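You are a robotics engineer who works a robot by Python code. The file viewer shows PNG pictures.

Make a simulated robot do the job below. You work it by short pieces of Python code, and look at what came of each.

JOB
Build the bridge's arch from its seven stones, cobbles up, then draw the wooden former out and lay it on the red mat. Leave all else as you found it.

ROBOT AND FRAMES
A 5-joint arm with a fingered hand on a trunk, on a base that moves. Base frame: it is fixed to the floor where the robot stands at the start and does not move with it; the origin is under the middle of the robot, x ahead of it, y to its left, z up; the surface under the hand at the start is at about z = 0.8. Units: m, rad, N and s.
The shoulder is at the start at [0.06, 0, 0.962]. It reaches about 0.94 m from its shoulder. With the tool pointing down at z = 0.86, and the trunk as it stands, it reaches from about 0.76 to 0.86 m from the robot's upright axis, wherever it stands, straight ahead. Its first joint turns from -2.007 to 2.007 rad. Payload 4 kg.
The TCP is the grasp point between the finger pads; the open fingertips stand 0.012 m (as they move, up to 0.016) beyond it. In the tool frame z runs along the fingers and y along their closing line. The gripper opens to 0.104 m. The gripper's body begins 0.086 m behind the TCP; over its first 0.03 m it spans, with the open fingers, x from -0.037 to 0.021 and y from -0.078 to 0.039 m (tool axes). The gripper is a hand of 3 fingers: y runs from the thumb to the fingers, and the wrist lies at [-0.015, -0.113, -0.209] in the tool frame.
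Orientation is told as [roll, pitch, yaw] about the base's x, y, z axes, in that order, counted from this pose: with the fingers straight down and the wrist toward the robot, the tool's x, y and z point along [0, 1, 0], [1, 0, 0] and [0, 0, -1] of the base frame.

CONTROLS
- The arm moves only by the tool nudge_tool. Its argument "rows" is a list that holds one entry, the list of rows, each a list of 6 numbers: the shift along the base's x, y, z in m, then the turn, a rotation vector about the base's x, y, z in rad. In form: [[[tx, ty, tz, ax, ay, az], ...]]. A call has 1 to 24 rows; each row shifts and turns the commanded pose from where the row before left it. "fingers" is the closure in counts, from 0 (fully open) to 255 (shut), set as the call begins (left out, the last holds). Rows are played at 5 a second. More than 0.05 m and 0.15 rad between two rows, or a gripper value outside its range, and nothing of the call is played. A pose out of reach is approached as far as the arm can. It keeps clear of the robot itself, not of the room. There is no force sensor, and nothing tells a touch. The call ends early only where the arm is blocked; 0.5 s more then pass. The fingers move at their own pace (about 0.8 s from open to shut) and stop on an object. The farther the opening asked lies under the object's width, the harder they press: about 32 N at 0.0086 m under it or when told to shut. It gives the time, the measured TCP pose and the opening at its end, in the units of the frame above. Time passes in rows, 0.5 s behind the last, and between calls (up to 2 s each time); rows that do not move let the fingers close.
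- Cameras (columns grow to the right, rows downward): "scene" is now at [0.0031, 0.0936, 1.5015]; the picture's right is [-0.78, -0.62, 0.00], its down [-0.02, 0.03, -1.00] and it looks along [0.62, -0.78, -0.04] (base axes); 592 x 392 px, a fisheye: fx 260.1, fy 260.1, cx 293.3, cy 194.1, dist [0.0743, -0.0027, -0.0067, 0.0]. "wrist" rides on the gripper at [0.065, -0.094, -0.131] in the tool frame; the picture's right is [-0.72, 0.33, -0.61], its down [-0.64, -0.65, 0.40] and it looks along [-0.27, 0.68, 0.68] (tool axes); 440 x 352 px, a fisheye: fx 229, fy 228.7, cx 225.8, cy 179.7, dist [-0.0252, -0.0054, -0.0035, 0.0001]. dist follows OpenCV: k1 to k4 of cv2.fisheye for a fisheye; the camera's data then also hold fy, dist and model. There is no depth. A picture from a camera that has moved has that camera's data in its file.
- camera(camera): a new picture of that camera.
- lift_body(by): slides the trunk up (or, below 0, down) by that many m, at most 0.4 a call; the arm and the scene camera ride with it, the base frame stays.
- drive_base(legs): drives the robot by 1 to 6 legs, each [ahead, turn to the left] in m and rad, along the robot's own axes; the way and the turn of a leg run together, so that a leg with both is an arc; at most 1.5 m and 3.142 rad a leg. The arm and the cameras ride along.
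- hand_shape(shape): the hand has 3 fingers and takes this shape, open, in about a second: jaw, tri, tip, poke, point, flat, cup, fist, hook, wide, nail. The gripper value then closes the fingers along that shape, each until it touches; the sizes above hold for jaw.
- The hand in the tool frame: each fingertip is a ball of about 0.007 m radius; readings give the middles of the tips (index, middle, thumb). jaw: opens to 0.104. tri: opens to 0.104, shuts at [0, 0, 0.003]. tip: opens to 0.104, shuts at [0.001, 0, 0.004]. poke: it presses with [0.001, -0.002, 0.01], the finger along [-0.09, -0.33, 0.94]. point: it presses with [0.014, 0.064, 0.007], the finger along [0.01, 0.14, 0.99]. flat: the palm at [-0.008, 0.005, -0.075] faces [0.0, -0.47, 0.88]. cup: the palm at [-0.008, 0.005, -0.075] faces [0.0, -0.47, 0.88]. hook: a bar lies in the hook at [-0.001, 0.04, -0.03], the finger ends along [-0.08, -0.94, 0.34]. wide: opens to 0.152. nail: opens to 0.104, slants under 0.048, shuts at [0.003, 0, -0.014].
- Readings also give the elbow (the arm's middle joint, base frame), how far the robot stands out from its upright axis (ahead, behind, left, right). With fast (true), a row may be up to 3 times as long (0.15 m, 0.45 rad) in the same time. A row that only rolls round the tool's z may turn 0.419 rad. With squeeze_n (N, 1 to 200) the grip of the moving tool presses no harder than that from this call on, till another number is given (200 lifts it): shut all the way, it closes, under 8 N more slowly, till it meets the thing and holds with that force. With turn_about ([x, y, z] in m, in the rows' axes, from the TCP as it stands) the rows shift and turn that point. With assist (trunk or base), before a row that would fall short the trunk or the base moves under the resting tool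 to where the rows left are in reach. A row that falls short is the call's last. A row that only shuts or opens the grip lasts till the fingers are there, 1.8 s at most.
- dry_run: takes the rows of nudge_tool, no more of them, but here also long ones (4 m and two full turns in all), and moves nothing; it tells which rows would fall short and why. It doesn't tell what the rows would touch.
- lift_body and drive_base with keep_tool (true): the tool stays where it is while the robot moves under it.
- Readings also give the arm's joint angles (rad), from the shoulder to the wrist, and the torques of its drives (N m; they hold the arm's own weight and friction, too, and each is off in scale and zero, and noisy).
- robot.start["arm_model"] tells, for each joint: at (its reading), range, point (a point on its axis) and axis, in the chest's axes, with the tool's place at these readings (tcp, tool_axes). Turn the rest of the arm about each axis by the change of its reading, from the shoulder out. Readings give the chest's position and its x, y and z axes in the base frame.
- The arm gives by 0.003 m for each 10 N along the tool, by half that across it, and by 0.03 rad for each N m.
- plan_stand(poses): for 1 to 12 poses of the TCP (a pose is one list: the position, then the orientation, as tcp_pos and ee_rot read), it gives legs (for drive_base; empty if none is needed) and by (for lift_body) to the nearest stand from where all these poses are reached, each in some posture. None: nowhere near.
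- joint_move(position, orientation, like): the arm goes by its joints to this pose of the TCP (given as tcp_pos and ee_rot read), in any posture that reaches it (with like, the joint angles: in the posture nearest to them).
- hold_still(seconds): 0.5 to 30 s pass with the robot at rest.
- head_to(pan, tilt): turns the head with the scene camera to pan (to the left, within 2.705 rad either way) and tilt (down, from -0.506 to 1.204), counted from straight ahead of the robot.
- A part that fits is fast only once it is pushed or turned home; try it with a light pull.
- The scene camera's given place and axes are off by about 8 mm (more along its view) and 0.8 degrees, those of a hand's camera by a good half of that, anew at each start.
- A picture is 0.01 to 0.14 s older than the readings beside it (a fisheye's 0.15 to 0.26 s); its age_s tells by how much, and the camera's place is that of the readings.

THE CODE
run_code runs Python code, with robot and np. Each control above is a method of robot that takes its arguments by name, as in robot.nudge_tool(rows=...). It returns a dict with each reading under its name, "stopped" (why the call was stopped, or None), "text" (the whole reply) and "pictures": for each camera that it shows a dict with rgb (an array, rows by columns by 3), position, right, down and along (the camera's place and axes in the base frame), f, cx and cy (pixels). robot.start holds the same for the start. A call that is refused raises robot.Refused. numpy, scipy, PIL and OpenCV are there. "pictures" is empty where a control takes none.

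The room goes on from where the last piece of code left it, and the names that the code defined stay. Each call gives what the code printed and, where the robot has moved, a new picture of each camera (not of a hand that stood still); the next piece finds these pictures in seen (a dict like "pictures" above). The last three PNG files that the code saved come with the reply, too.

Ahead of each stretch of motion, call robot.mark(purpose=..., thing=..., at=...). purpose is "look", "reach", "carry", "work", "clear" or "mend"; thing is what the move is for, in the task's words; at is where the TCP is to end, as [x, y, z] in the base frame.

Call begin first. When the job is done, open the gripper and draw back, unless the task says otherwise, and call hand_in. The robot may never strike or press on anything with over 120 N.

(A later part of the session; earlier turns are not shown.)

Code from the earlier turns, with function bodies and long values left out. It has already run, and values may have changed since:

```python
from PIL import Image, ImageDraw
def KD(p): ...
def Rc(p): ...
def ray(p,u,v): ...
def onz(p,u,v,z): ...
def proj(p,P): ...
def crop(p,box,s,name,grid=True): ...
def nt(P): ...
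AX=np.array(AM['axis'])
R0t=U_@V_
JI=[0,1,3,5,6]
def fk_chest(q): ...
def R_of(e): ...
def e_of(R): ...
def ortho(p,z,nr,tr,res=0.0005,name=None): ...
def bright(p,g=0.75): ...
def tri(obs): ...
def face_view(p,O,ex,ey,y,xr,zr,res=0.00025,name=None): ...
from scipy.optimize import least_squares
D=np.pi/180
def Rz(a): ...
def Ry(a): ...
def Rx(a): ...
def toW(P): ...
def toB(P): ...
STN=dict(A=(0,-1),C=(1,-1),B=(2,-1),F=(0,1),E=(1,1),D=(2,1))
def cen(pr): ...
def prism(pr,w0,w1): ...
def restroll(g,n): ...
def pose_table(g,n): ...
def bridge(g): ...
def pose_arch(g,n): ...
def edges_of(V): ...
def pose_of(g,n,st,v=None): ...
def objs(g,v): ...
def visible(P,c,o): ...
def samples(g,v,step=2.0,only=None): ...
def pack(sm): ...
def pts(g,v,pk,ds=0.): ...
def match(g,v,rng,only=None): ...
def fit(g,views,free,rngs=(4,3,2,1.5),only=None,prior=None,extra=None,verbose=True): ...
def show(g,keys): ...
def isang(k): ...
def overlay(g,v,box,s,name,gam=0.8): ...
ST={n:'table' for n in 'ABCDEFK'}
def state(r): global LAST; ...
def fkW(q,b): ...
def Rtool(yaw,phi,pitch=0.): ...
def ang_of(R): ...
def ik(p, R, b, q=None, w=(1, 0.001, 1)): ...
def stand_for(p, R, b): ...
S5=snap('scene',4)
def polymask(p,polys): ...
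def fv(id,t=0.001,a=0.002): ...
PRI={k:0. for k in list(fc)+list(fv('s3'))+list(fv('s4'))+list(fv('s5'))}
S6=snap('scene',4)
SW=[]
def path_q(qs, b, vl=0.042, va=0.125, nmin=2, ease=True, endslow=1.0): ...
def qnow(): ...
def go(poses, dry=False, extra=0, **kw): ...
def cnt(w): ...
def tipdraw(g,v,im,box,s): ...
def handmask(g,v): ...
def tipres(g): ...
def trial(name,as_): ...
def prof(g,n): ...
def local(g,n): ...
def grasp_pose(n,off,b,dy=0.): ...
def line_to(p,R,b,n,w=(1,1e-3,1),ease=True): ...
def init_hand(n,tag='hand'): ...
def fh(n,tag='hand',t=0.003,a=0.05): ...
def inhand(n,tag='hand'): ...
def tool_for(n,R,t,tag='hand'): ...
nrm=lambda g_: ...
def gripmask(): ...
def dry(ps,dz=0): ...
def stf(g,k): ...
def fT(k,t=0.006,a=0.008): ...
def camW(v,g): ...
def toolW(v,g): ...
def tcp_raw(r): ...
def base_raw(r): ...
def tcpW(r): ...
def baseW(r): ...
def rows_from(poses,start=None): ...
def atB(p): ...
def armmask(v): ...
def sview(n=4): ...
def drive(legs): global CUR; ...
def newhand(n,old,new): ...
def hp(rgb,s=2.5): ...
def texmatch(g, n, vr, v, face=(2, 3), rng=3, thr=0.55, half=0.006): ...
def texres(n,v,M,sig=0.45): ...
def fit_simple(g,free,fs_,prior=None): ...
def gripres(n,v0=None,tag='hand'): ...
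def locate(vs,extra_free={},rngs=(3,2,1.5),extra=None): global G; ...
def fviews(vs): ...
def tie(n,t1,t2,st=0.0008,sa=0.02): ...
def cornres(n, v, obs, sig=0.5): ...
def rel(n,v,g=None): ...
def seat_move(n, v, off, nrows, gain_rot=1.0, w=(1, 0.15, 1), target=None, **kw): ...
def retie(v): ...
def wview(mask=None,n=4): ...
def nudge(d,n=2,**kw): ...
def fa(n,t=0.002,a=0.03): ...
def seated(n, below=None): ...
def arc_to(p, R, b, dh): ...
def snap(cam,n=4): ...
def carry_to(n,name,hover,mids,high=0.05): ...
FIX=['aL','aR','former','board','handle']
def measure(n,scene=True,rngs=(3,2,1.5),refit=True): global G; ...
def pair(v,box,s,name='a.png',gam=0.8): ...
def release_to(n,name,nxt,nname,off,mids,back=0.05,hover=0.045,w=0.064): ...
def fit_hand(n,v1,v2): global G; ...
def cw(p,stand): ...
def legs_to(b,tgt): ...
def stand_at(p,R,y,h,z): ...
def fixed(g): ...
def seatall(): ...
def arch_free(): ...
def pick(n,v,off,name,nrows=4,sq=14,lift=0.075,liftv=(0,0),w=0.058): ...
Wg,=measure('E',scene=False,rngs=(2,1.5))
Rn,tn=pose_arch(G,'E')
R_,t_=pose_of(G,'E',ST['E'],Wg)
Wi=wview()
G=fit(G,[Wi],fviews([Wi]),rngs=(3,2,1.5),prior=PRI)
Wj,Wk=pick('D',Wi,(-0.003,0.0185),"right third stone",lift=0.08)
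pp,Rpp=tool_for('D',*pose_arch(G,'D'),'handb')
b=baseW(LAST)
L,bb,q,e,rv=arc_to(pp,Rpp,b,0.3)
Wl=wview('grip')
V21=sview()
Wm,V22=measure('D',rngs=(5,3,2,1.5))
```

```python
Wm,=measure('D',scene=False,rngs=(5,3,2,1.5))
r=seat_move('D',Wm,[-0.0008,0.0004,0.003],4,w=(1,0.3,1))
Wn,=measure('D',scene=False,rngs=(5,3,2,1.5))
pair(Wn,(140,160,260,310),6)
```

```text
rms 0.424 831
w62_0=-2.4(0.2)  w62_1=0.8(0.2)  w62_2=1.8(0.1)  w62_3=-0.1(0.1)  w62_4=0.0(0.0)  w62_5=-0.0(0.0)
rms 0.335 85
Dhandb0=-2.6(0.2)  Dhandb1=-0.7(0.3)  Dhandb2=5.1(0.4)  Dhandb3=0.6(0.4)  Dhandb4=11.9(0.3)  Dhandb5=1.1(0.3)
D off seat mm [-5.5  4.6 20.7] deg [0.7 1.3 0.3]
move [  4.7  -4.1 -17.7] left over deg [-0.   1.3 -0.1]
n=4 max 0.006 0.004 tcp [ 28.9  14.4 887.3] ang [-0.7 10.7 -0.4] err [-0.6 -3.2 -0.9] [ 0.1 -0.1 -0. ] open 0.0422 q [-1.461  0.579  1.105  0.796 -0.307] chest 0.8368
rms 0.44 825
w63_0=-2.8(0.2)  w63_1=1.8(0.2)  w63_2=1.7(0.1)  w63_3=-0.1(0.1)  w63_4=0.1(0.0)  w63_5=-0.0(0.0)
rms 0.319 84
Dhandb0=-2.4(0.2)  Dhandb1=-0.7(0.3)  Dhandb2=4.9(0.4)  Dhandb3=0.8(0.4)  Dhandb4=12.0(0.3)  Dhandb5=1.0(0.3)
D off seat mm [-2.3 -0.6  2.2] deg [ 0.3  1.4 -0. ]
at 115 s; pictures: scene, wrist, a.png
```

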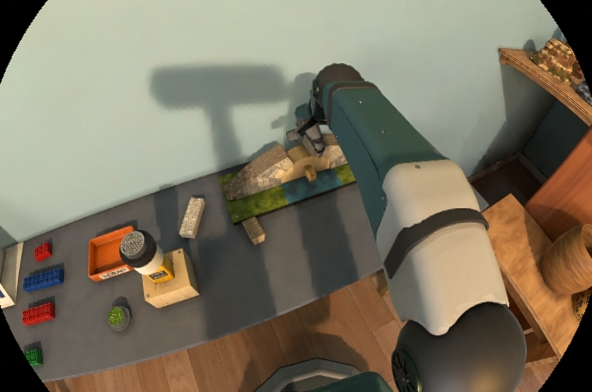

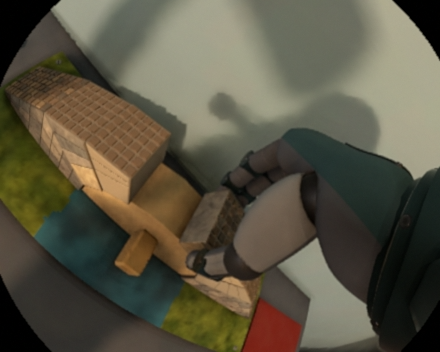

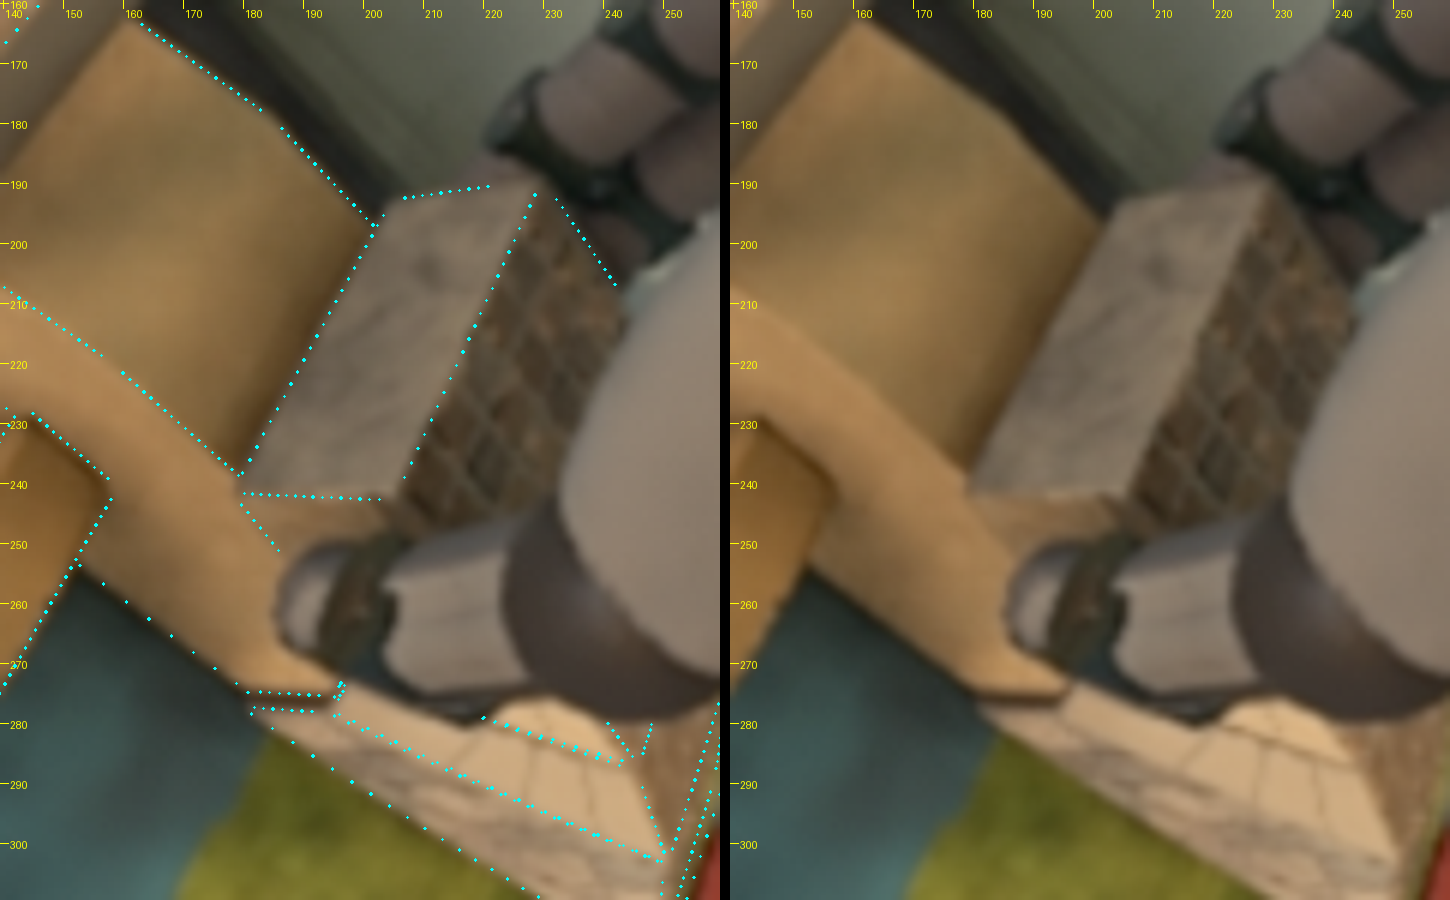

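```python
r=nudge([0.0027,0.0009,-0.0024],2)
Wo,V23=measure('D',rngs=(5,3,2,1.5))
pair(Wo,(140,160,260,310),6); crop(bright(V23['p']),(295,120,355,180),14,'b.png')
```

```text
n=2 max 0.002 0.001 tcp [ 31.7  16.8 885.3] ang [-0.6 10.8 -0.4] err [0.1 1.5 0.4] [-0.  -0.1  0.1] open 0.0422 q [-1.457  0.586  1.1    0.792 -0.311] chest 0.8368
rms 0.413 1106
w64_0=-1.9(0.2)  w64_1=1.6(0.2)  w64_2=0.2(0.1)  w64_3=-0.1(0.1)  w64_4=-0.0(0.0)  w64_5=-0.0(0.0)
rms 0.337 63
Dhandb0=-2.2(0.2)  Dhandb1=-1.0(0.3)  Dhandb2=5.0(0.4)  Dhandb3=1.0(0.4)  Dhandb4=11.9(0.4)  Dhandb5=1.1(0.3)
D off seat mm [ 0.1  0.1 -1.5] deg [0.4 1.2 0.1]
at 117 s; pictures: scene, wrist, a.png, b.png
```

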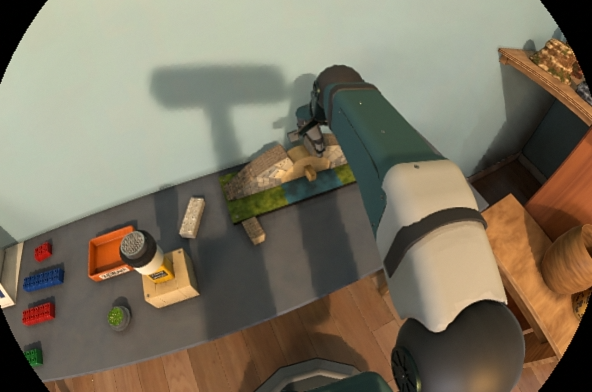

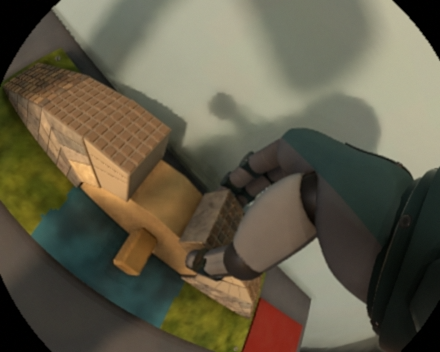

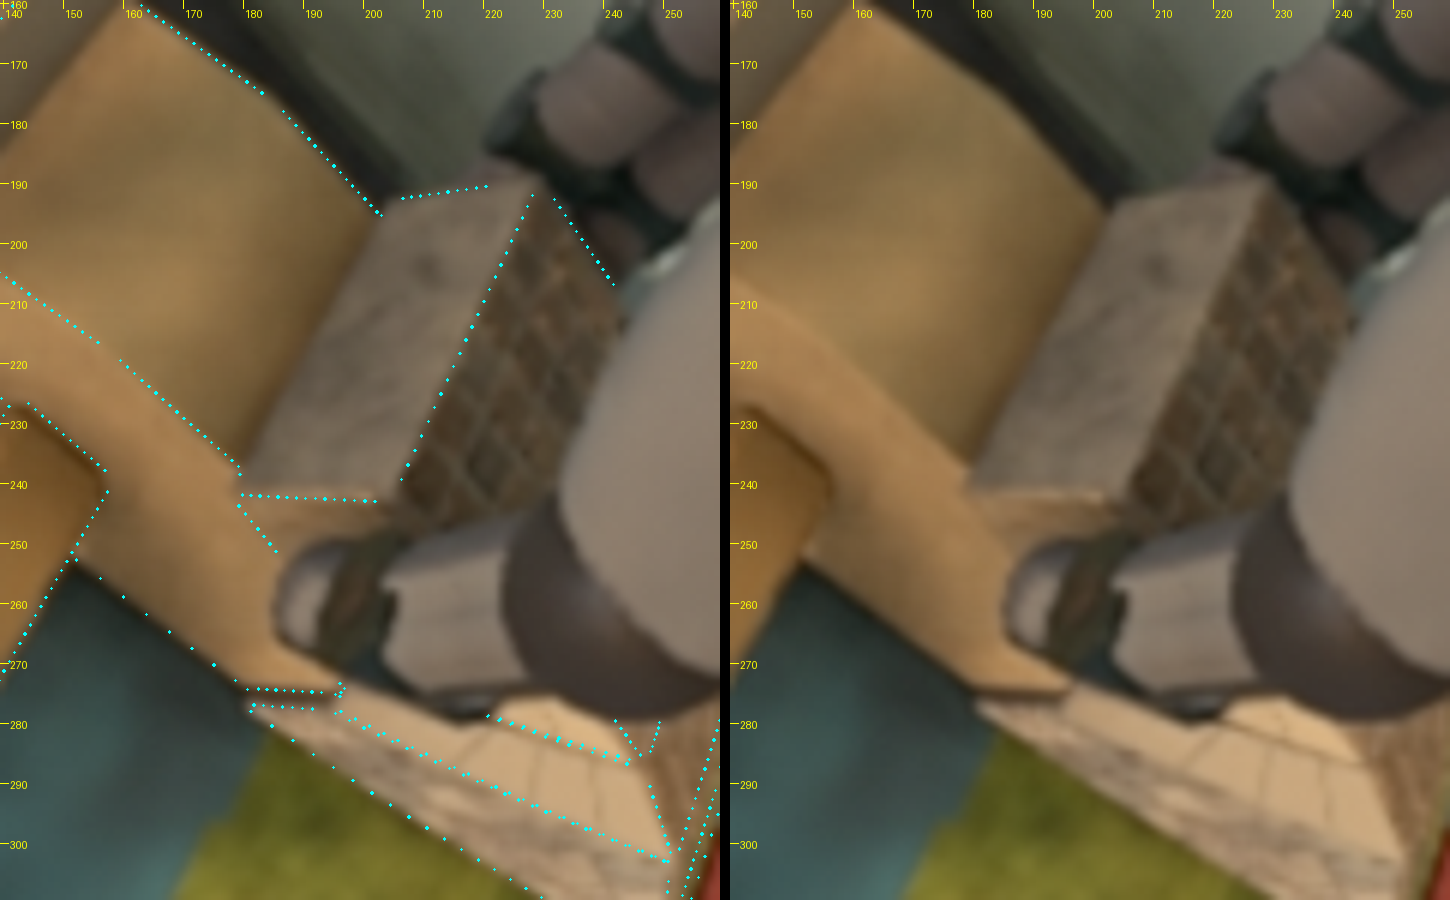

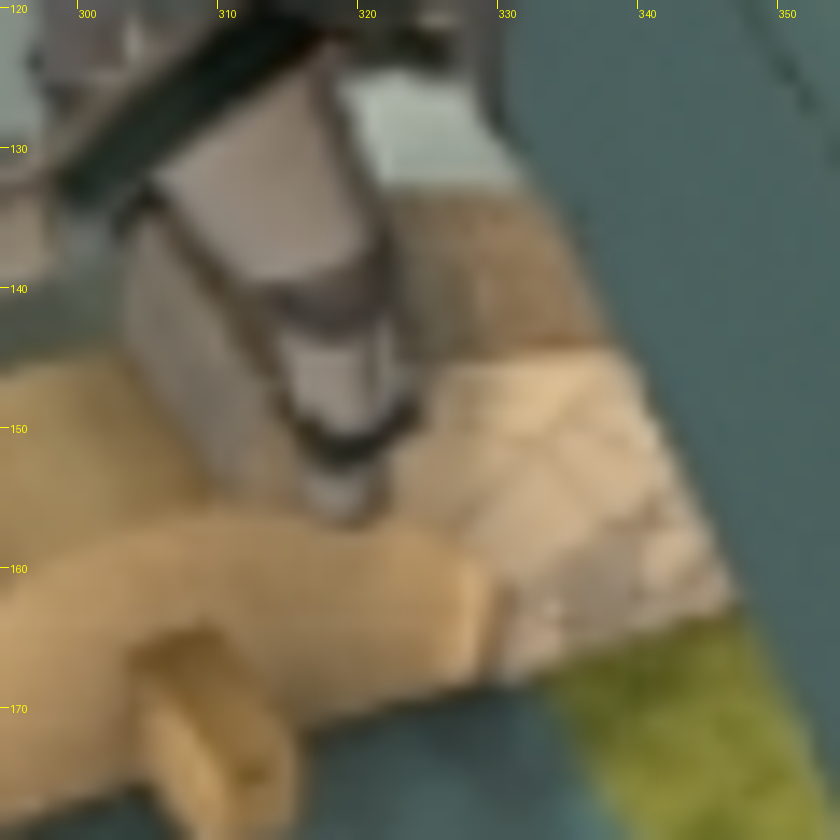

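```python
Wp=release_to('D',"right third stone",None,None,None,None,back=0.05)
b=baseW(LAST); q0_=qnow(); qt=np.array([-0.75,-0.2,0,2.15,0,0.5,0.]); print(fkW(qt,b)[0])
qm=q0_*0.6+qt*0.4; qm,_,_=ik(np.array([0.02,-0.12,0.95]),fkW(qm,b)[1],b,qm,w=(1,1,1))
ps=path_q([q0_,qm,qt],b,vl=0.044,va=0.13); print(np.array([p for p,_ in ps]).round(3)); txt=dry(ps); print(txt)
if 'every row' in txt:
    robot.mark(purpose="clear", thing="right third stone", at=atB(ps[-1][0])); go(ps)
V24=sview()
G=fit(G,[Wp,V24],{**fviews([Wp,V24]),**arch_free(),'fx':0.001},rngs=(5,3,2,1.5),prior=PRI,extra=seatall()); show(G,list(arch_free())+['fx'])
pair(V24,(215,120,385,230),5); overlay(G,Wp,(0,40,280,340),4,'b.png')
c2=cw(SW[2],1); c1=cw(SW[1],1); c6=cw(S6,1)
for n,(c,u,v) in dict(gFR=(c2,367,234),gFL=(c2,270,210),gBR=(c2,376,216),wFR=(c2,261,208),wFL=(c2,182,186),bigleg=(c2,228,357),bigleg2=(c1,257,385),myleg=(c2,406,380),corner=(c2,458,230),gFR6=(c6,135,178),blueL=(c1,246,171),benchR=(c1,449,184)).items(): print(n,onz(c,u,v,0).round(2))
print('big',[onz(c1,u,v,0.76).round(2) for u,v in ((197,274),(540,284),(287,137))])
```

```text
n=3 max 0.017 0.004 tcp [ 19.6  17.8 935.9] ang [-0.2 10.2 -0.3] err [0.7 0.2 0.3] [0.  0.1 0.1] open 0.0647 q [-1.475  0.597  0.941  0.942 -0.297] chest 0.8368
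[ 0.20711052 -0.3899855   0.87656705]
[[ 0.013 -0.002  0.944]
 [ 0.01  -0.042  0.954]
 [ 0.012 -0.083  0.956]
 [ 0.021 -0.123  0.949]
 [ 0.039 -0.158  0.936]
 [ 0.058 -0.192  0.923]
 [ 0.079 -0.225  0.91 ]
 [ 0.101 -0.258  0.898]
 [ 0.125 -0.29   0.888]
 [ 0.15  -0.322  0.88 ]
 [ 0.176 -0.354  0.876]
 [ 0.197 -0.379  0.876]
 [ 0.207 -0.39   0.877]]
every row is in reach
n=13 max 0.041 0.114 tcp [ 206.6 -388.9  875.2] ang [-54.7   0.1   2.5] err [-0.5  1.1 -1.4] [-0.1  0.1  0.3] open 0.0647 q [-7.570e-01 -1.950e-01  2.149e+00  4.990e-01 -2.000e-03] chest 0.8368
rms 0.419 1429
Aa0=0.2(0.2)  Aa1=-1.0(0.1)  Aa2=-0.1(0.1)  Aa3=-0.8(0.2)  Aa4=0.1(0.2)  Aa5=-1.6(0.2)  Ca0=1.1(0.2)  Ca1=0.1(0.2)  Ca2=-1.1(0.2)  Ca3=-0.1(0.3)  Ca4=0.3(0.3)  Ca5=-0.8(0.3)  Da0=-0.7(0.2)  Da1=-0.2(0.3)  Da2=-0.1(0.3)  Da3=0.1(0.6)  Da4=0.3(0.4)  Da5=-0.5(0.3)  Ea0=-1.3(0.4)  Ea1=0.9(0.2)  Ea2=-1.4(0.4)  Ea3=-0.7(0.6)  Ea4=0.1(0.3)  Ea5=-0.0(0.5)  Fa0=0.3(0.5)  Fa1=0.3(0.2)  Fa2=0.1(0.3)  Fa3=0.2(0.3)  Fa4=0.0(0.2)  Fa5=-0.8(0.5)  fx=-0.0(0.2)
gFR [-2.75 -0.84  0.  ]
gFL [-2.73 -1.95  0.  ]
gBR [-3.17 -0.83  0.  ]
wFR [-2.72 -2.07  0.  ]
wFL [-2.73 -3.49  0.  ]
bigleg [-1.07 -1.17  0.  ]
bigleg2 [-0.18 -1.17  0.  ]
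myleg [-1.37 -0.24  0.  ]
corner [-3.28  0.09  0.  ]
gFR6 [-2.73 -0.86  0.  ]
blueL [ 0.83 -4.47  0.  ]
benchR [-2.52 -4.41  0.  ]
big [array([-0.03, -1.15,  0.76]), array([-1.28, -1.16,  0.76]), array([ 0.01, -3.54,  0.76])]
at 122 s; pictures: scene, wrist, a.png, b.png
```

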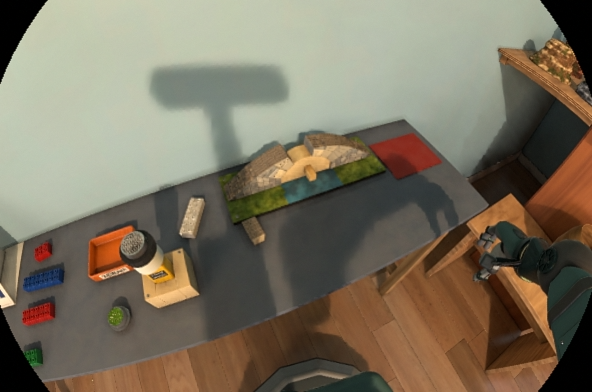

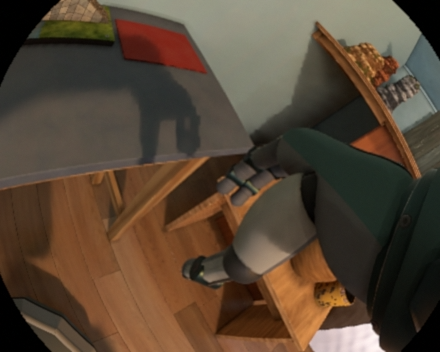

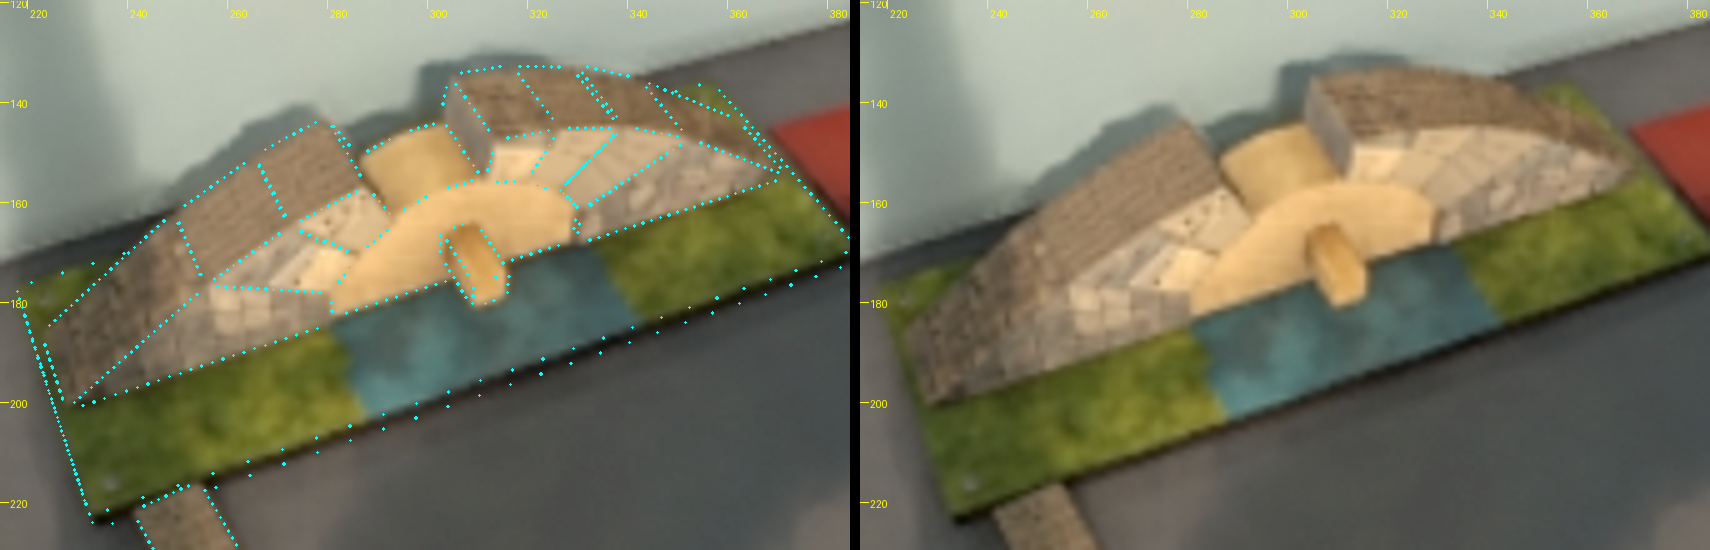

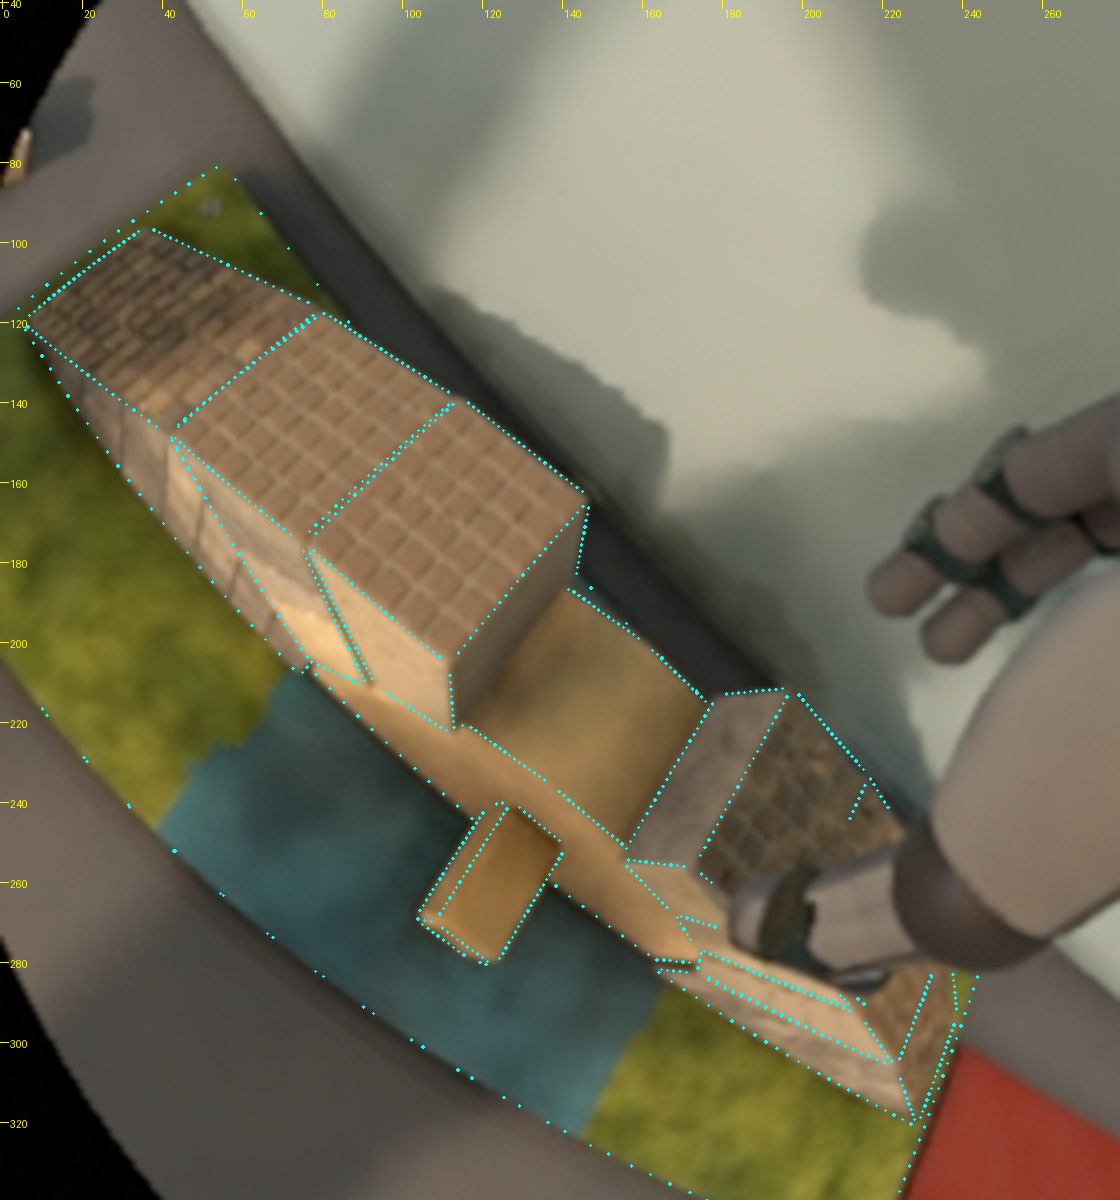

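```python
robot.mark(purpose="look", thing="the missing left third stone", at=atB(np.array([-0.9,-0.3,0.876])))
r=drive([[-1.12,0.28]])
Sx=snap('scene',4)
crop(bright(Sx),(130,100,430,330),5,'a.png')
```

```text
stand 8 [-1.3323 -0.6342  0.1269  0.8371] None open 0.0647
at 128 s; pictures: scene, wrist, a.png
```

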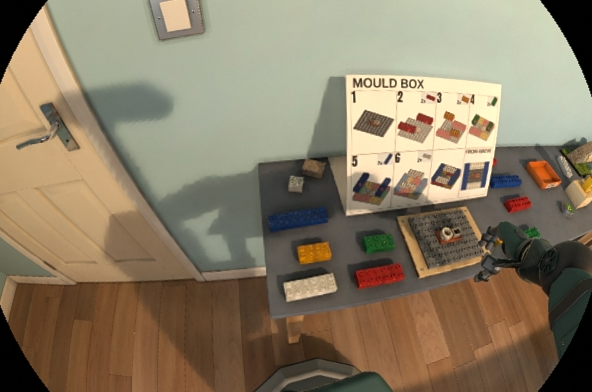

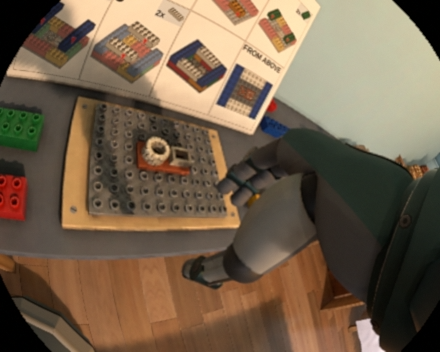

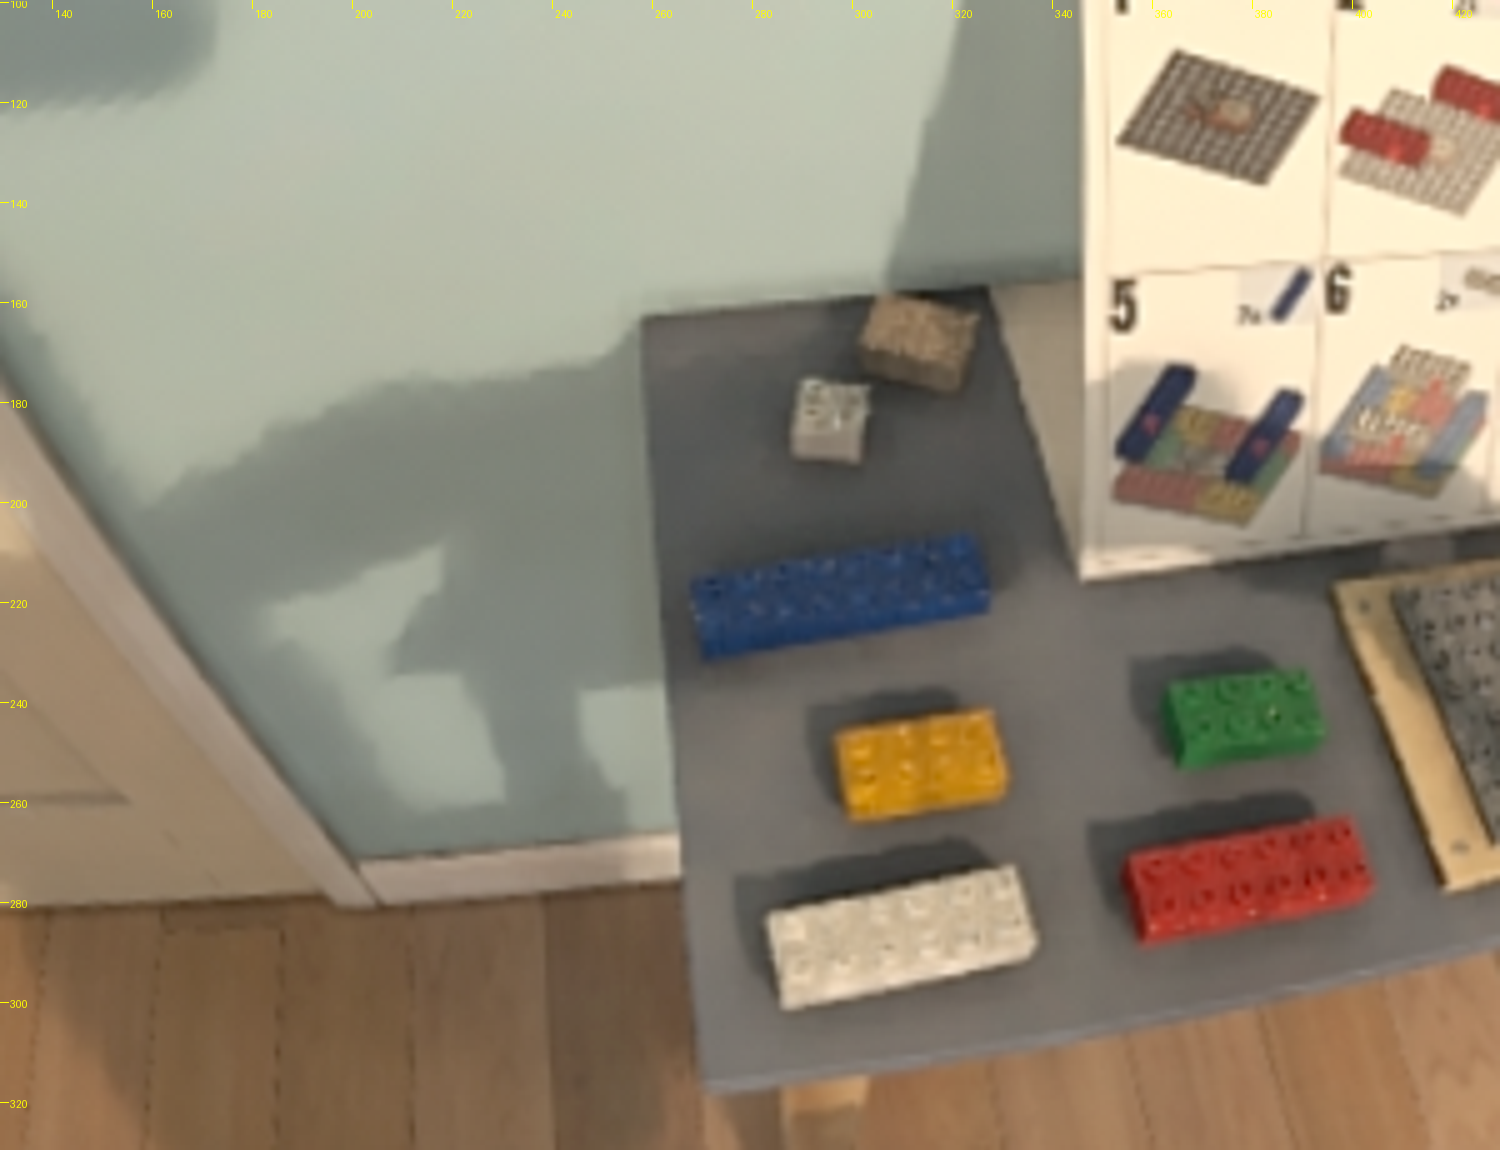

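```python
V25=sview(8); c=camW(V25,G)
crop(bright(V25['p']),(280,145,345,200),20,'a.png')
for n,(u,v,z) in dict(stone=(313.5,166,0.824),white=(295.5,180,0.818),cardFL=(346,215.5,0.797),cardBL=(327,157,0.797),tabBL=(258,163,0.797),tabFL=(270,317,0.797),tabB2=(302,158.5,0.797),blueL=(269.5,231.5,0.797),blueR=(327.5,221.5,0.797),tabF2=(425,293.5,0.797),cardFR=(487,196,0.797)).items(): print(n,onz(c,u,v,z).round(3))
print('card top L',tri([(c,346,75),(cw(S6,1),306.5,81)]),'top R',tri([(c,501,84.5),(cw(S6,1),405,134),(cw(S5,1),71,102.5)]))
print('switch',tri([(c,176,14),(cw(S6,1),277.5,32.5)]),'door handle',tri([(c,20,146),(cw(S6,1),235,58)]))
print('skirting',[onz(c,u,v,0).round(3) for u,v in ((207,280),(264,276),(100,281))])
```

```text
stone [-1.285  0.048  0.824]
white [-1.335  0.013  0.818]
cardFL [-1.232 -0.089  0.797]
cardBL [-1.236  0.103  0.797]
tabBL [-1.423  0.103  0.797]
tabFL [-1.422 -0.291  0.797]
tabB2 [-1.305  0.105  0.797]
blueL [-1.407 -0.108  0.797]
blueR [-1.277 -0.099  0.797]
tabF2 [-1.112 -0.298  0.797]
cardFR [-0.805 -0.087  0.797]
card top L [-1.23589823  0.05076716  1.0643184 ] top R [-0.81967638  0.05728718  1.06209815]
switch [-1.53078958  0.08551288  1.19204967] door handle [-1.99092365  0.03366156  1.02102392]
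skirting [array([-1.78 ,  0.094,  0.   ]), array([-1.479,  0.09 ,  0.   ]), array([-2.45 ,  0.109,  0.   ])]
at 128 s; pictures: a.png
```

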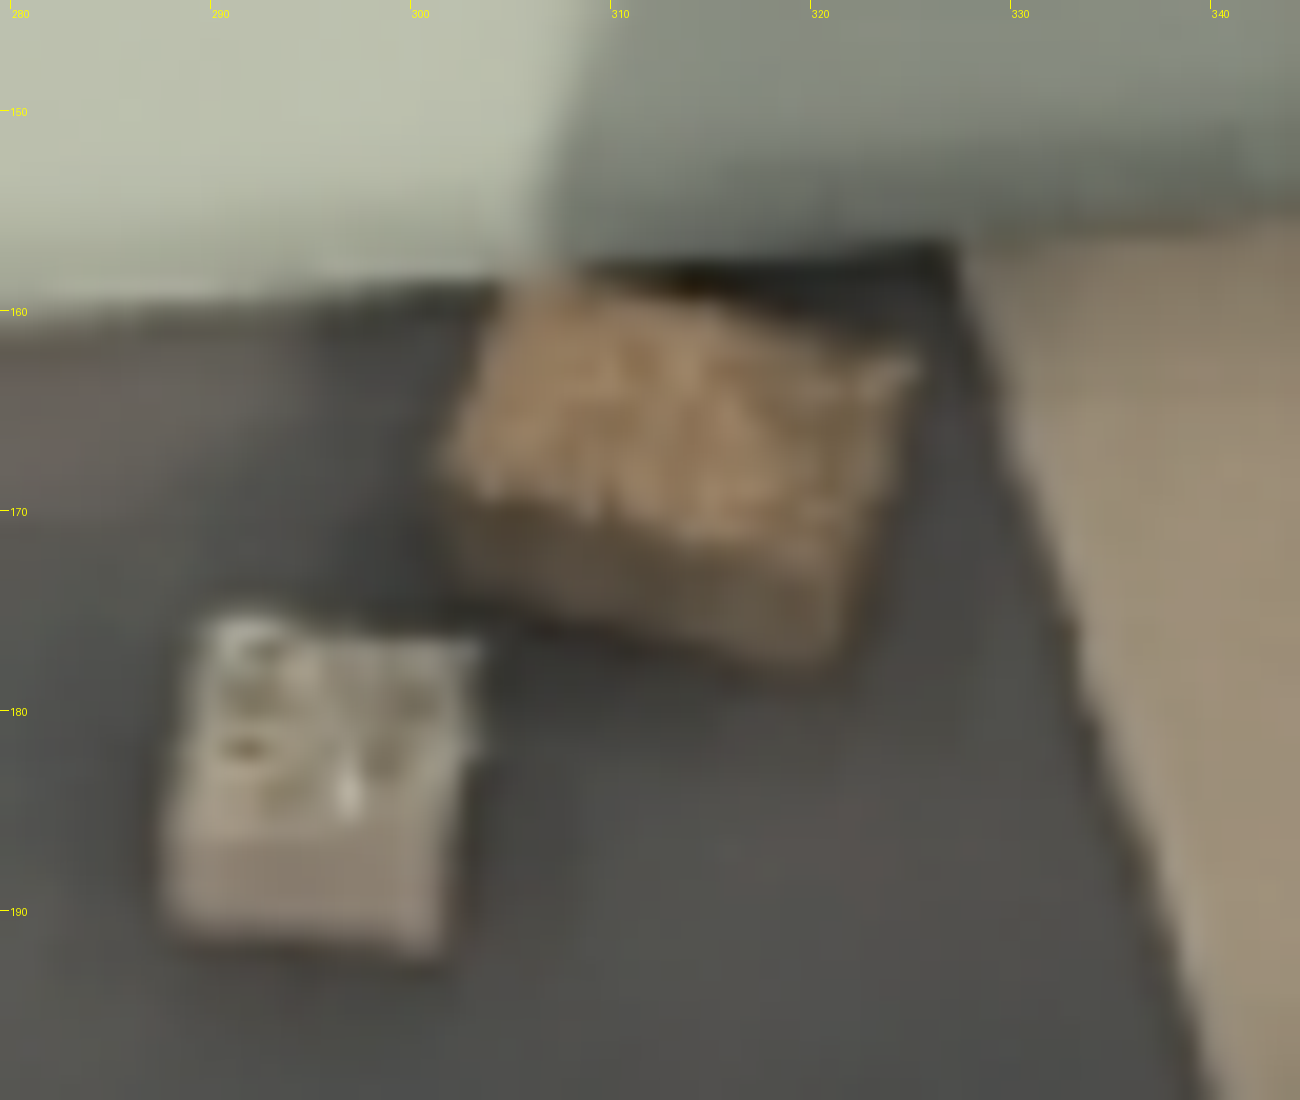

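```python
big=Image.new('RGB',(1800,800)); res={}
for j,yaw in enumerate((-112,68)):
    g=dict(G); g.update(Bx=-1.285,By=0.048,Byaw=yaw*D); v=dict(V25,state={'B':'table'})
    g=fit(g,[v],{'Bx':.01,'By':.01,'Byaw':.15},rngs=(3,2,1.5,1.2),only=['B']); show(g,['Bx','By','Byaw']); res[yaw]=g
    big.paste(overlay(g,v,(293,148,338,188),20,'a.png',0.7),(900*j,0))
    R,t=pose_table(g,'B'); print((local(g,'B')@R.T+t)[[2,3]].round(4))
big.save('a.png')
```

```text
rms 0.404 39
Bx=-1284.6(0.7)  By=50.1(0.7)  Byaw=-113.8(2.3)
[[-1.3142  0.0451  0.8212]
 [-1.3011  0.0749  0.828 ]]
rms 0.283 37
Bx=-1284.9(0.8)  By=49.9(0.9)  Byaw=66.4(2.7)
[[-1.2553  0.055   0.8212]
 [-1.2683  0.0252  0.828 ]]
at 128 s; pictures: a.png
```

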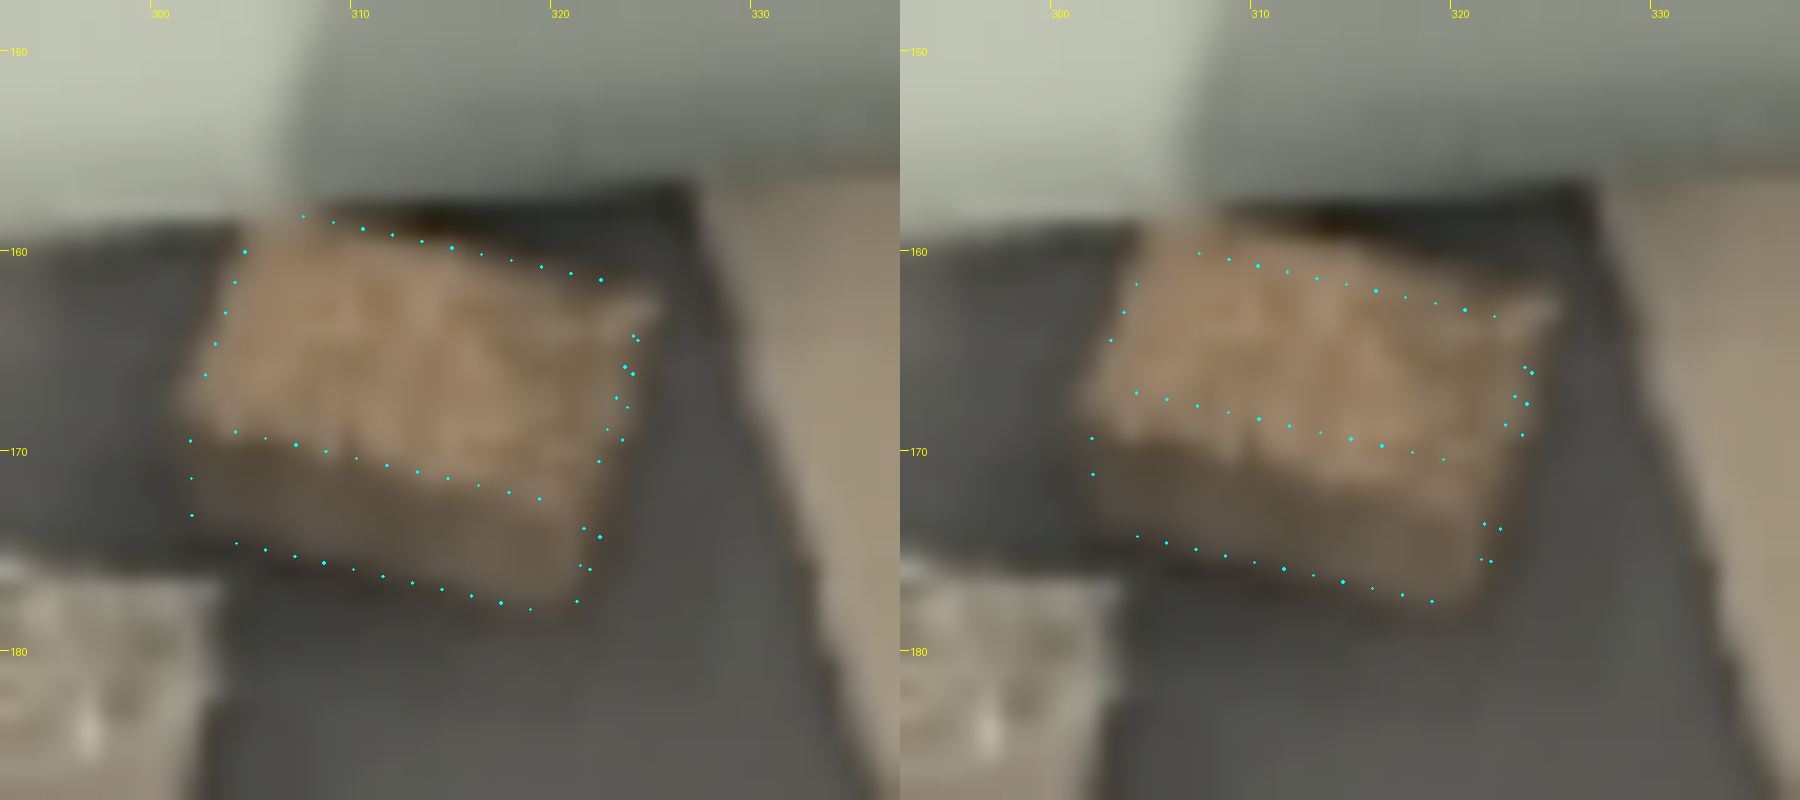

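```python
G.update({k:res[-112][k] for k in ('Bx','By','Byaw')}); ST['B']='table'; V25['state']['B']='table'
def hand_pts(p,R,w=0.06):
    h=w/2+0.007; L=[]
    def cap(a_,c_,r0,r1,nm):
        for s_ in np.linspace(0,1,6): L.append((nm,p+R@(np.array(a_)*(1-s_)+np.array(c_)*s_),r0+(r1-r0)*s_))
    cap([0.006,h,0.004],[0.012,h+0.006,-0.045],0.007,0.011,'index'); cap([-0.011,h,0.004],[-0.012,h+0.006,-0.045],0.007,0.011,'middle')
    cap([0,h+0.003,-0.05],[-0.004,0.01,-0.1],0.024,0.03,'knuckle'); cap([0,-h,0.003],[0,-h-0.008,-0.04],0.008,0.013,'thumb'); cap([0,-h-0.008,-0.04],[-0.003,-0.04,-0.09],0.014,0.022,'thumb2')
    cap([-0.008,-0.035,-0.11],[-0.015,-0.113,-0.209],0.04,0.055,'wrist'); cap([0,-0.06,-0.14],[0.07,-0.098,-0.137],0.012,0.018,'cam')
    return L
def clear_B(p,R,w=0.06):
    o={}
    for nm,c,r_ in hand_pts(p,R,w):
        ds=dict(wall=0.105-c[1]-r_,table=c[2]-G['zt']-r_ if c[0]>-1.43 else 1)
        q=Rz(0.2)@(c-np.array([WBx,WBy,G['zt']+0.012])); ds['white']=np.linalg.norm(np.maximum(np.abs(q)-[0.016,0.016,0.012],0))-r_
        a_=np.array([CDx,-0.089,0.797]); e_=np.array([0,0.14,0.267]); s_=np.clip((c-a_)@e_/(e_@e_),0,1); d=c-a_-s_*e_; d[0]=min(d[0],0); ds['card']=np.linalg.norm(d)-r_
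        q=c-np.array([-1.342,-0.088,G['zt']+0.012]); ds['blue']=np.linalg.norm(np.maximum(np.abs(q)-[0.066,0.02,0.012],0))-r_
        for k,x in ds.items():
            if k not in o or x<o[k][0]: o[k]=(round(x*1000),nm) if k not in o or x*1000<o[k][0] else o[k]
            elif x*1000<o[k][0]: o[k]=(round(x*1000),nm)
    return o
WBx,WBy,CDx=-1.335,0.013,-1.235
R,t=pose_table(G,'B'); print(t)
for ph,dy in ((-40,4),(-36,6),(-44,0)):
    Rg=Rtool(G['Byaw']+dy*D,ph*D); Pg=t+Rz(G['Byaw'])@np.array([0.0,0,0]); Pg[2]=G['zt']+0.021
    print(ph,dy,clear_B(Pg,Rg),'\n   back',clear_B(Pg-Rg[:,2]*0.04,Rg),'\n   up',clear_B(Pg+[0,0,0.04],Rg),'\n   up2',clear_B(Pg+[-0.02,-0.01,0.1],Rg))
    a_=Rg@(R0t.T@AX[6]); az=np.arctan2(a_[1],a_[0]); wr=Pg+Rg@np.array([-0.015,-0.113,-0.209]); sh=wr[:2]-0.58*np.array([np.cos(az),np.sin(az)])
    bb=np.r_[sh-0.06*np.array([np.cos(1.1),np.sin(1.1)]),1.1,0.837]; q,e,rv=ik(Pg,Rg,bb); print('   ',bb.round(3),q[JI].round(2),e,(rv/D).round(1))
    print('    tips',((Pg+np.array([[0.006,0.03,0.004],[-0.011,0.03,0.004],[0,-0.03,0.003]])@Rg.T-t)@Rz(G['Byaw'])*1000).round(1).tolist())
print(((local(G,'B')@Ry(restroll(G,'B')).T)[:4][:,[0,2]]*1000).round(1).tolist())
```

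```text
[-1.28461789  0.05008086  0.81136353]
-40 4 {'wall': (33, 'thumb'), 'table': (4, 'middle'), 'white': (15, 'thumb'), 'card': (31, 'knuckle'), 'blue': (55, 'knuckle')} 
   back {'wall': (57, 'thumb'), 'table': (35, 'middle'), 'white': (20, 'thumb'), 'card': (14, 'knuckle'), 'blue': (59, 'middle')} 
   up {'wall': (33, 'thumb'), 'table': (44, 'middle'), 'white': (43, 'thumb'), 'card': (19, 'knuckle'), 'blue': (83, 'knuckle')} 
   up2 {'wall': (43, 'thumb'), 'table': (104, 'middle'), 'white': (90, 'thumb'), 'card': (19, 'knuckle'), 'blue': (118, 'middle')}
    [-2.01  -0.307  1.1    0.837] [0.74 0.67 1.32 0.24 0.95] 1.2931288030975503e-12 [ 0.  0. -0.]
    tips [[-9.2, 29.4, 7.0], [3.7, 30.3, -4.0], [0.2, -30.1, 3.9]]
-36 6 {'wall': (30, 'cam'), 'table': (4, 'middle'), 'white': (16, 'thumb'), 'card': (30, 'knuckle'), 'blue': (61, 'knuckle')} 
   back {'wall': (52, 'cam'), 'table': (37, 'middle'), 'white': (22, 'thumb'), 'card': (13, 'knuckle'), 'blue': (66, 'middle')} 
   up {'wall': (30, 'cam'), 'table': (44, 'middle'), 'white': (42, 'thumb'), 'card': (18, 'knuckle'), 'blue': (88, 'knuckle')} 
   up2 {'wall': (40, 'cam'), 'table': (104, 'middle'), 'white': (89, 'thumb'), 'card': (17, 'knuckle'), 'blue': (119, 'middle')}
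    [-2.005 -0.297  1.1    0.837] [0.75 0.66 1.31 0.3  0.88] 9.281014808087754e-13 [ 0.  0. -0.]
    tips [[-10.3, 29.1, 6.5], [3.4, 30.5, -3.5], [1.4, -30.0, 3.7]]
-44 0 {'wall': (30, 'thumb'), 'table': (3, 'middle'), 'white': (15, 'thumb2'), 'card': (33, 'knuckle'), 'blue': (50, 'knuckle')} 
   back {'wall': (55, 'thumb'), 'table': (32, 'middle'), 'white': (19, 'thumb'), 'card': (19, 'knuckle'), 'blue': (52, 'middle')} 
   up {'wall': (30, 'thumb'), 'table': (43, 'middle'), 'white': (45, 'thumb'), 'card': (21, 'knuckle'), 'blue': (78, 'knuckle')} 
   up2 {'wall': (40, 'thumb'), 'table': (103, 'middle'), 'white': (90, 'middle'), 'card': (23, 'knuckle'), 'blue': (116, 'middle')}
    [-2.027 -0.288  1.1    0.837] [0.77 0.68 1.33 0.17 1.01] 1.7722138947033469e-12 [ 0.  0. -0.]
    tips [[-7.1, 30.0, 7.5], [5.1, 30.0, -4.4], [-2.1, -30.0, 4.0]]
[[-11.0, -14.8], [12.6, -14.8], [16.5, 9.8], [-16.1, 16.6]]
at 128 s; pictures: none, as the robot has not moved
```

```python
b=baseW(LAST); qt=np.array([0.70,-0.12,0,2.0,0,0.52,0.75]); print(fkW(qt,b)[0])
tgt=np.array([-2.012,-0.31,1.1,b[3]]); print('hand at the stand',fkW(qt,tgt)[0])
ps=path_q([qnow(),qt],b,vl=0.045,va=0.135); txt=dry(ps); print(txt)
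robot.mark(purpose="reach", thing="left third stone", at=atB(np.array([-1.285,0.05,0.818])))
assert 'every row' in txt
go(ps)
# leg 1: back on a slight arc; leg 2: turn; leg 3: straight in
def plan3(x):
    L,dh,d=x; ch=L*np.sinc(dh/2/np.pi); c=b[:2]+ch*np.array([np.cos(b[2]+dh/2),np.sin(b[2]+dh/2)]); return c+d*np.array([np.cos(1.1),np.sin(1.1)])
x=least_squares(lambda x:plan3([x[0],-0.2,x[1]])-tgt[:2],[-0.9,0.4]).x; print(x)
r=drive([[x[0],-0.2],[0,1.1-(b[2]-0.2)],[x[1],0]]); print(r['text'])
```

```text
[-0.83938321 -0.86472538  0.92216858]
hand at the stand [-1.54409974 -0.03221494  0.92216858]
every row is in reach
n=17 max 0.044 0.134 tcp [-842.2 -865.   920.7] ang [-157.6  -27.3   -3.2] err [-2.8 -0.3 -1.5] [-0.   0.1 -0.2] open 0.0647 q [ 0.709 -0.126  2.009  0.518  0.747] chest 0.8371
[-0.85816936  0.38963281]
stand 9 [-2.0086 -0.3126  1.1199  0.8364] None open 0.0647
clock: 142.0
tcp_pos: [0.8964, 0.593, 0.9198]
ee_rot: [0.477, 0.051, -2.003]
opening: 0.0647
shape: jaw
fingertips: [[0.0054, 0.0404, 0.0038], [-0.0115, 0.0393, 0.0038], [0.0006, -0.0397, 0.0034]]
joint angles: [0.709, -0.126, 0.0, 2.009, 0.0, 0.518, 0.747]
joint torques: [-0.4, -9.15, -0.49, -7.36, 0.04, -0.63, 0.03]
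elbow: [0.7914, 1.0806, 1.1766]
trunk travel left (down, up): [-0.35, 0.64]
robot x, y, heading: [0.7484, 1.1118, -0.717]
stands out: [0.484, 0.286, 0.326, 0.369]
chest position: [0.7462, 1.1117, 0.8364]
chest axes: [[0.7529, -0.6582, 0.0002], [0.6582, 0.7529, -0.0001], [-0.0001, 0.0002, 1.0]]
head pan, tilt: [1.3, 0.902]
at 142 s; pictures: scene, wrist
```

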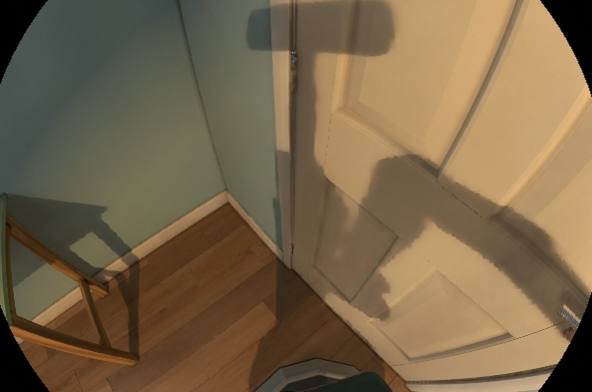

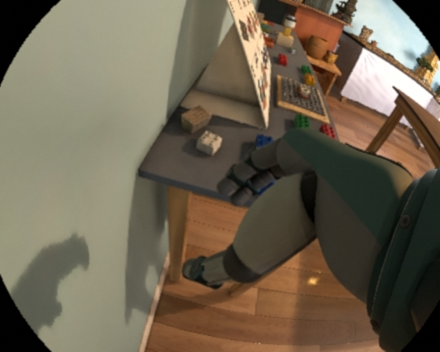

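```python
import inspect
V26=wview()
pair(V26,(150,70,260,180),7,'a.png')
im=crop(bright(V26['p'],0.8),(0,0,440,352),3,'b.png')
print(STN,FIX,WBx,WBy,CDx)
```

```text
{'A': (0, -1), 'C': (1, -1), 'B': (2, -1), 'F': (0, 1), 'E': (1, 1), 'D': (2, 1)} ['aL', 'aR', 'former', 'board', 'handle'] -1.335 0.013 -1.235
at 142 s; pictures: a.png, b.png
```

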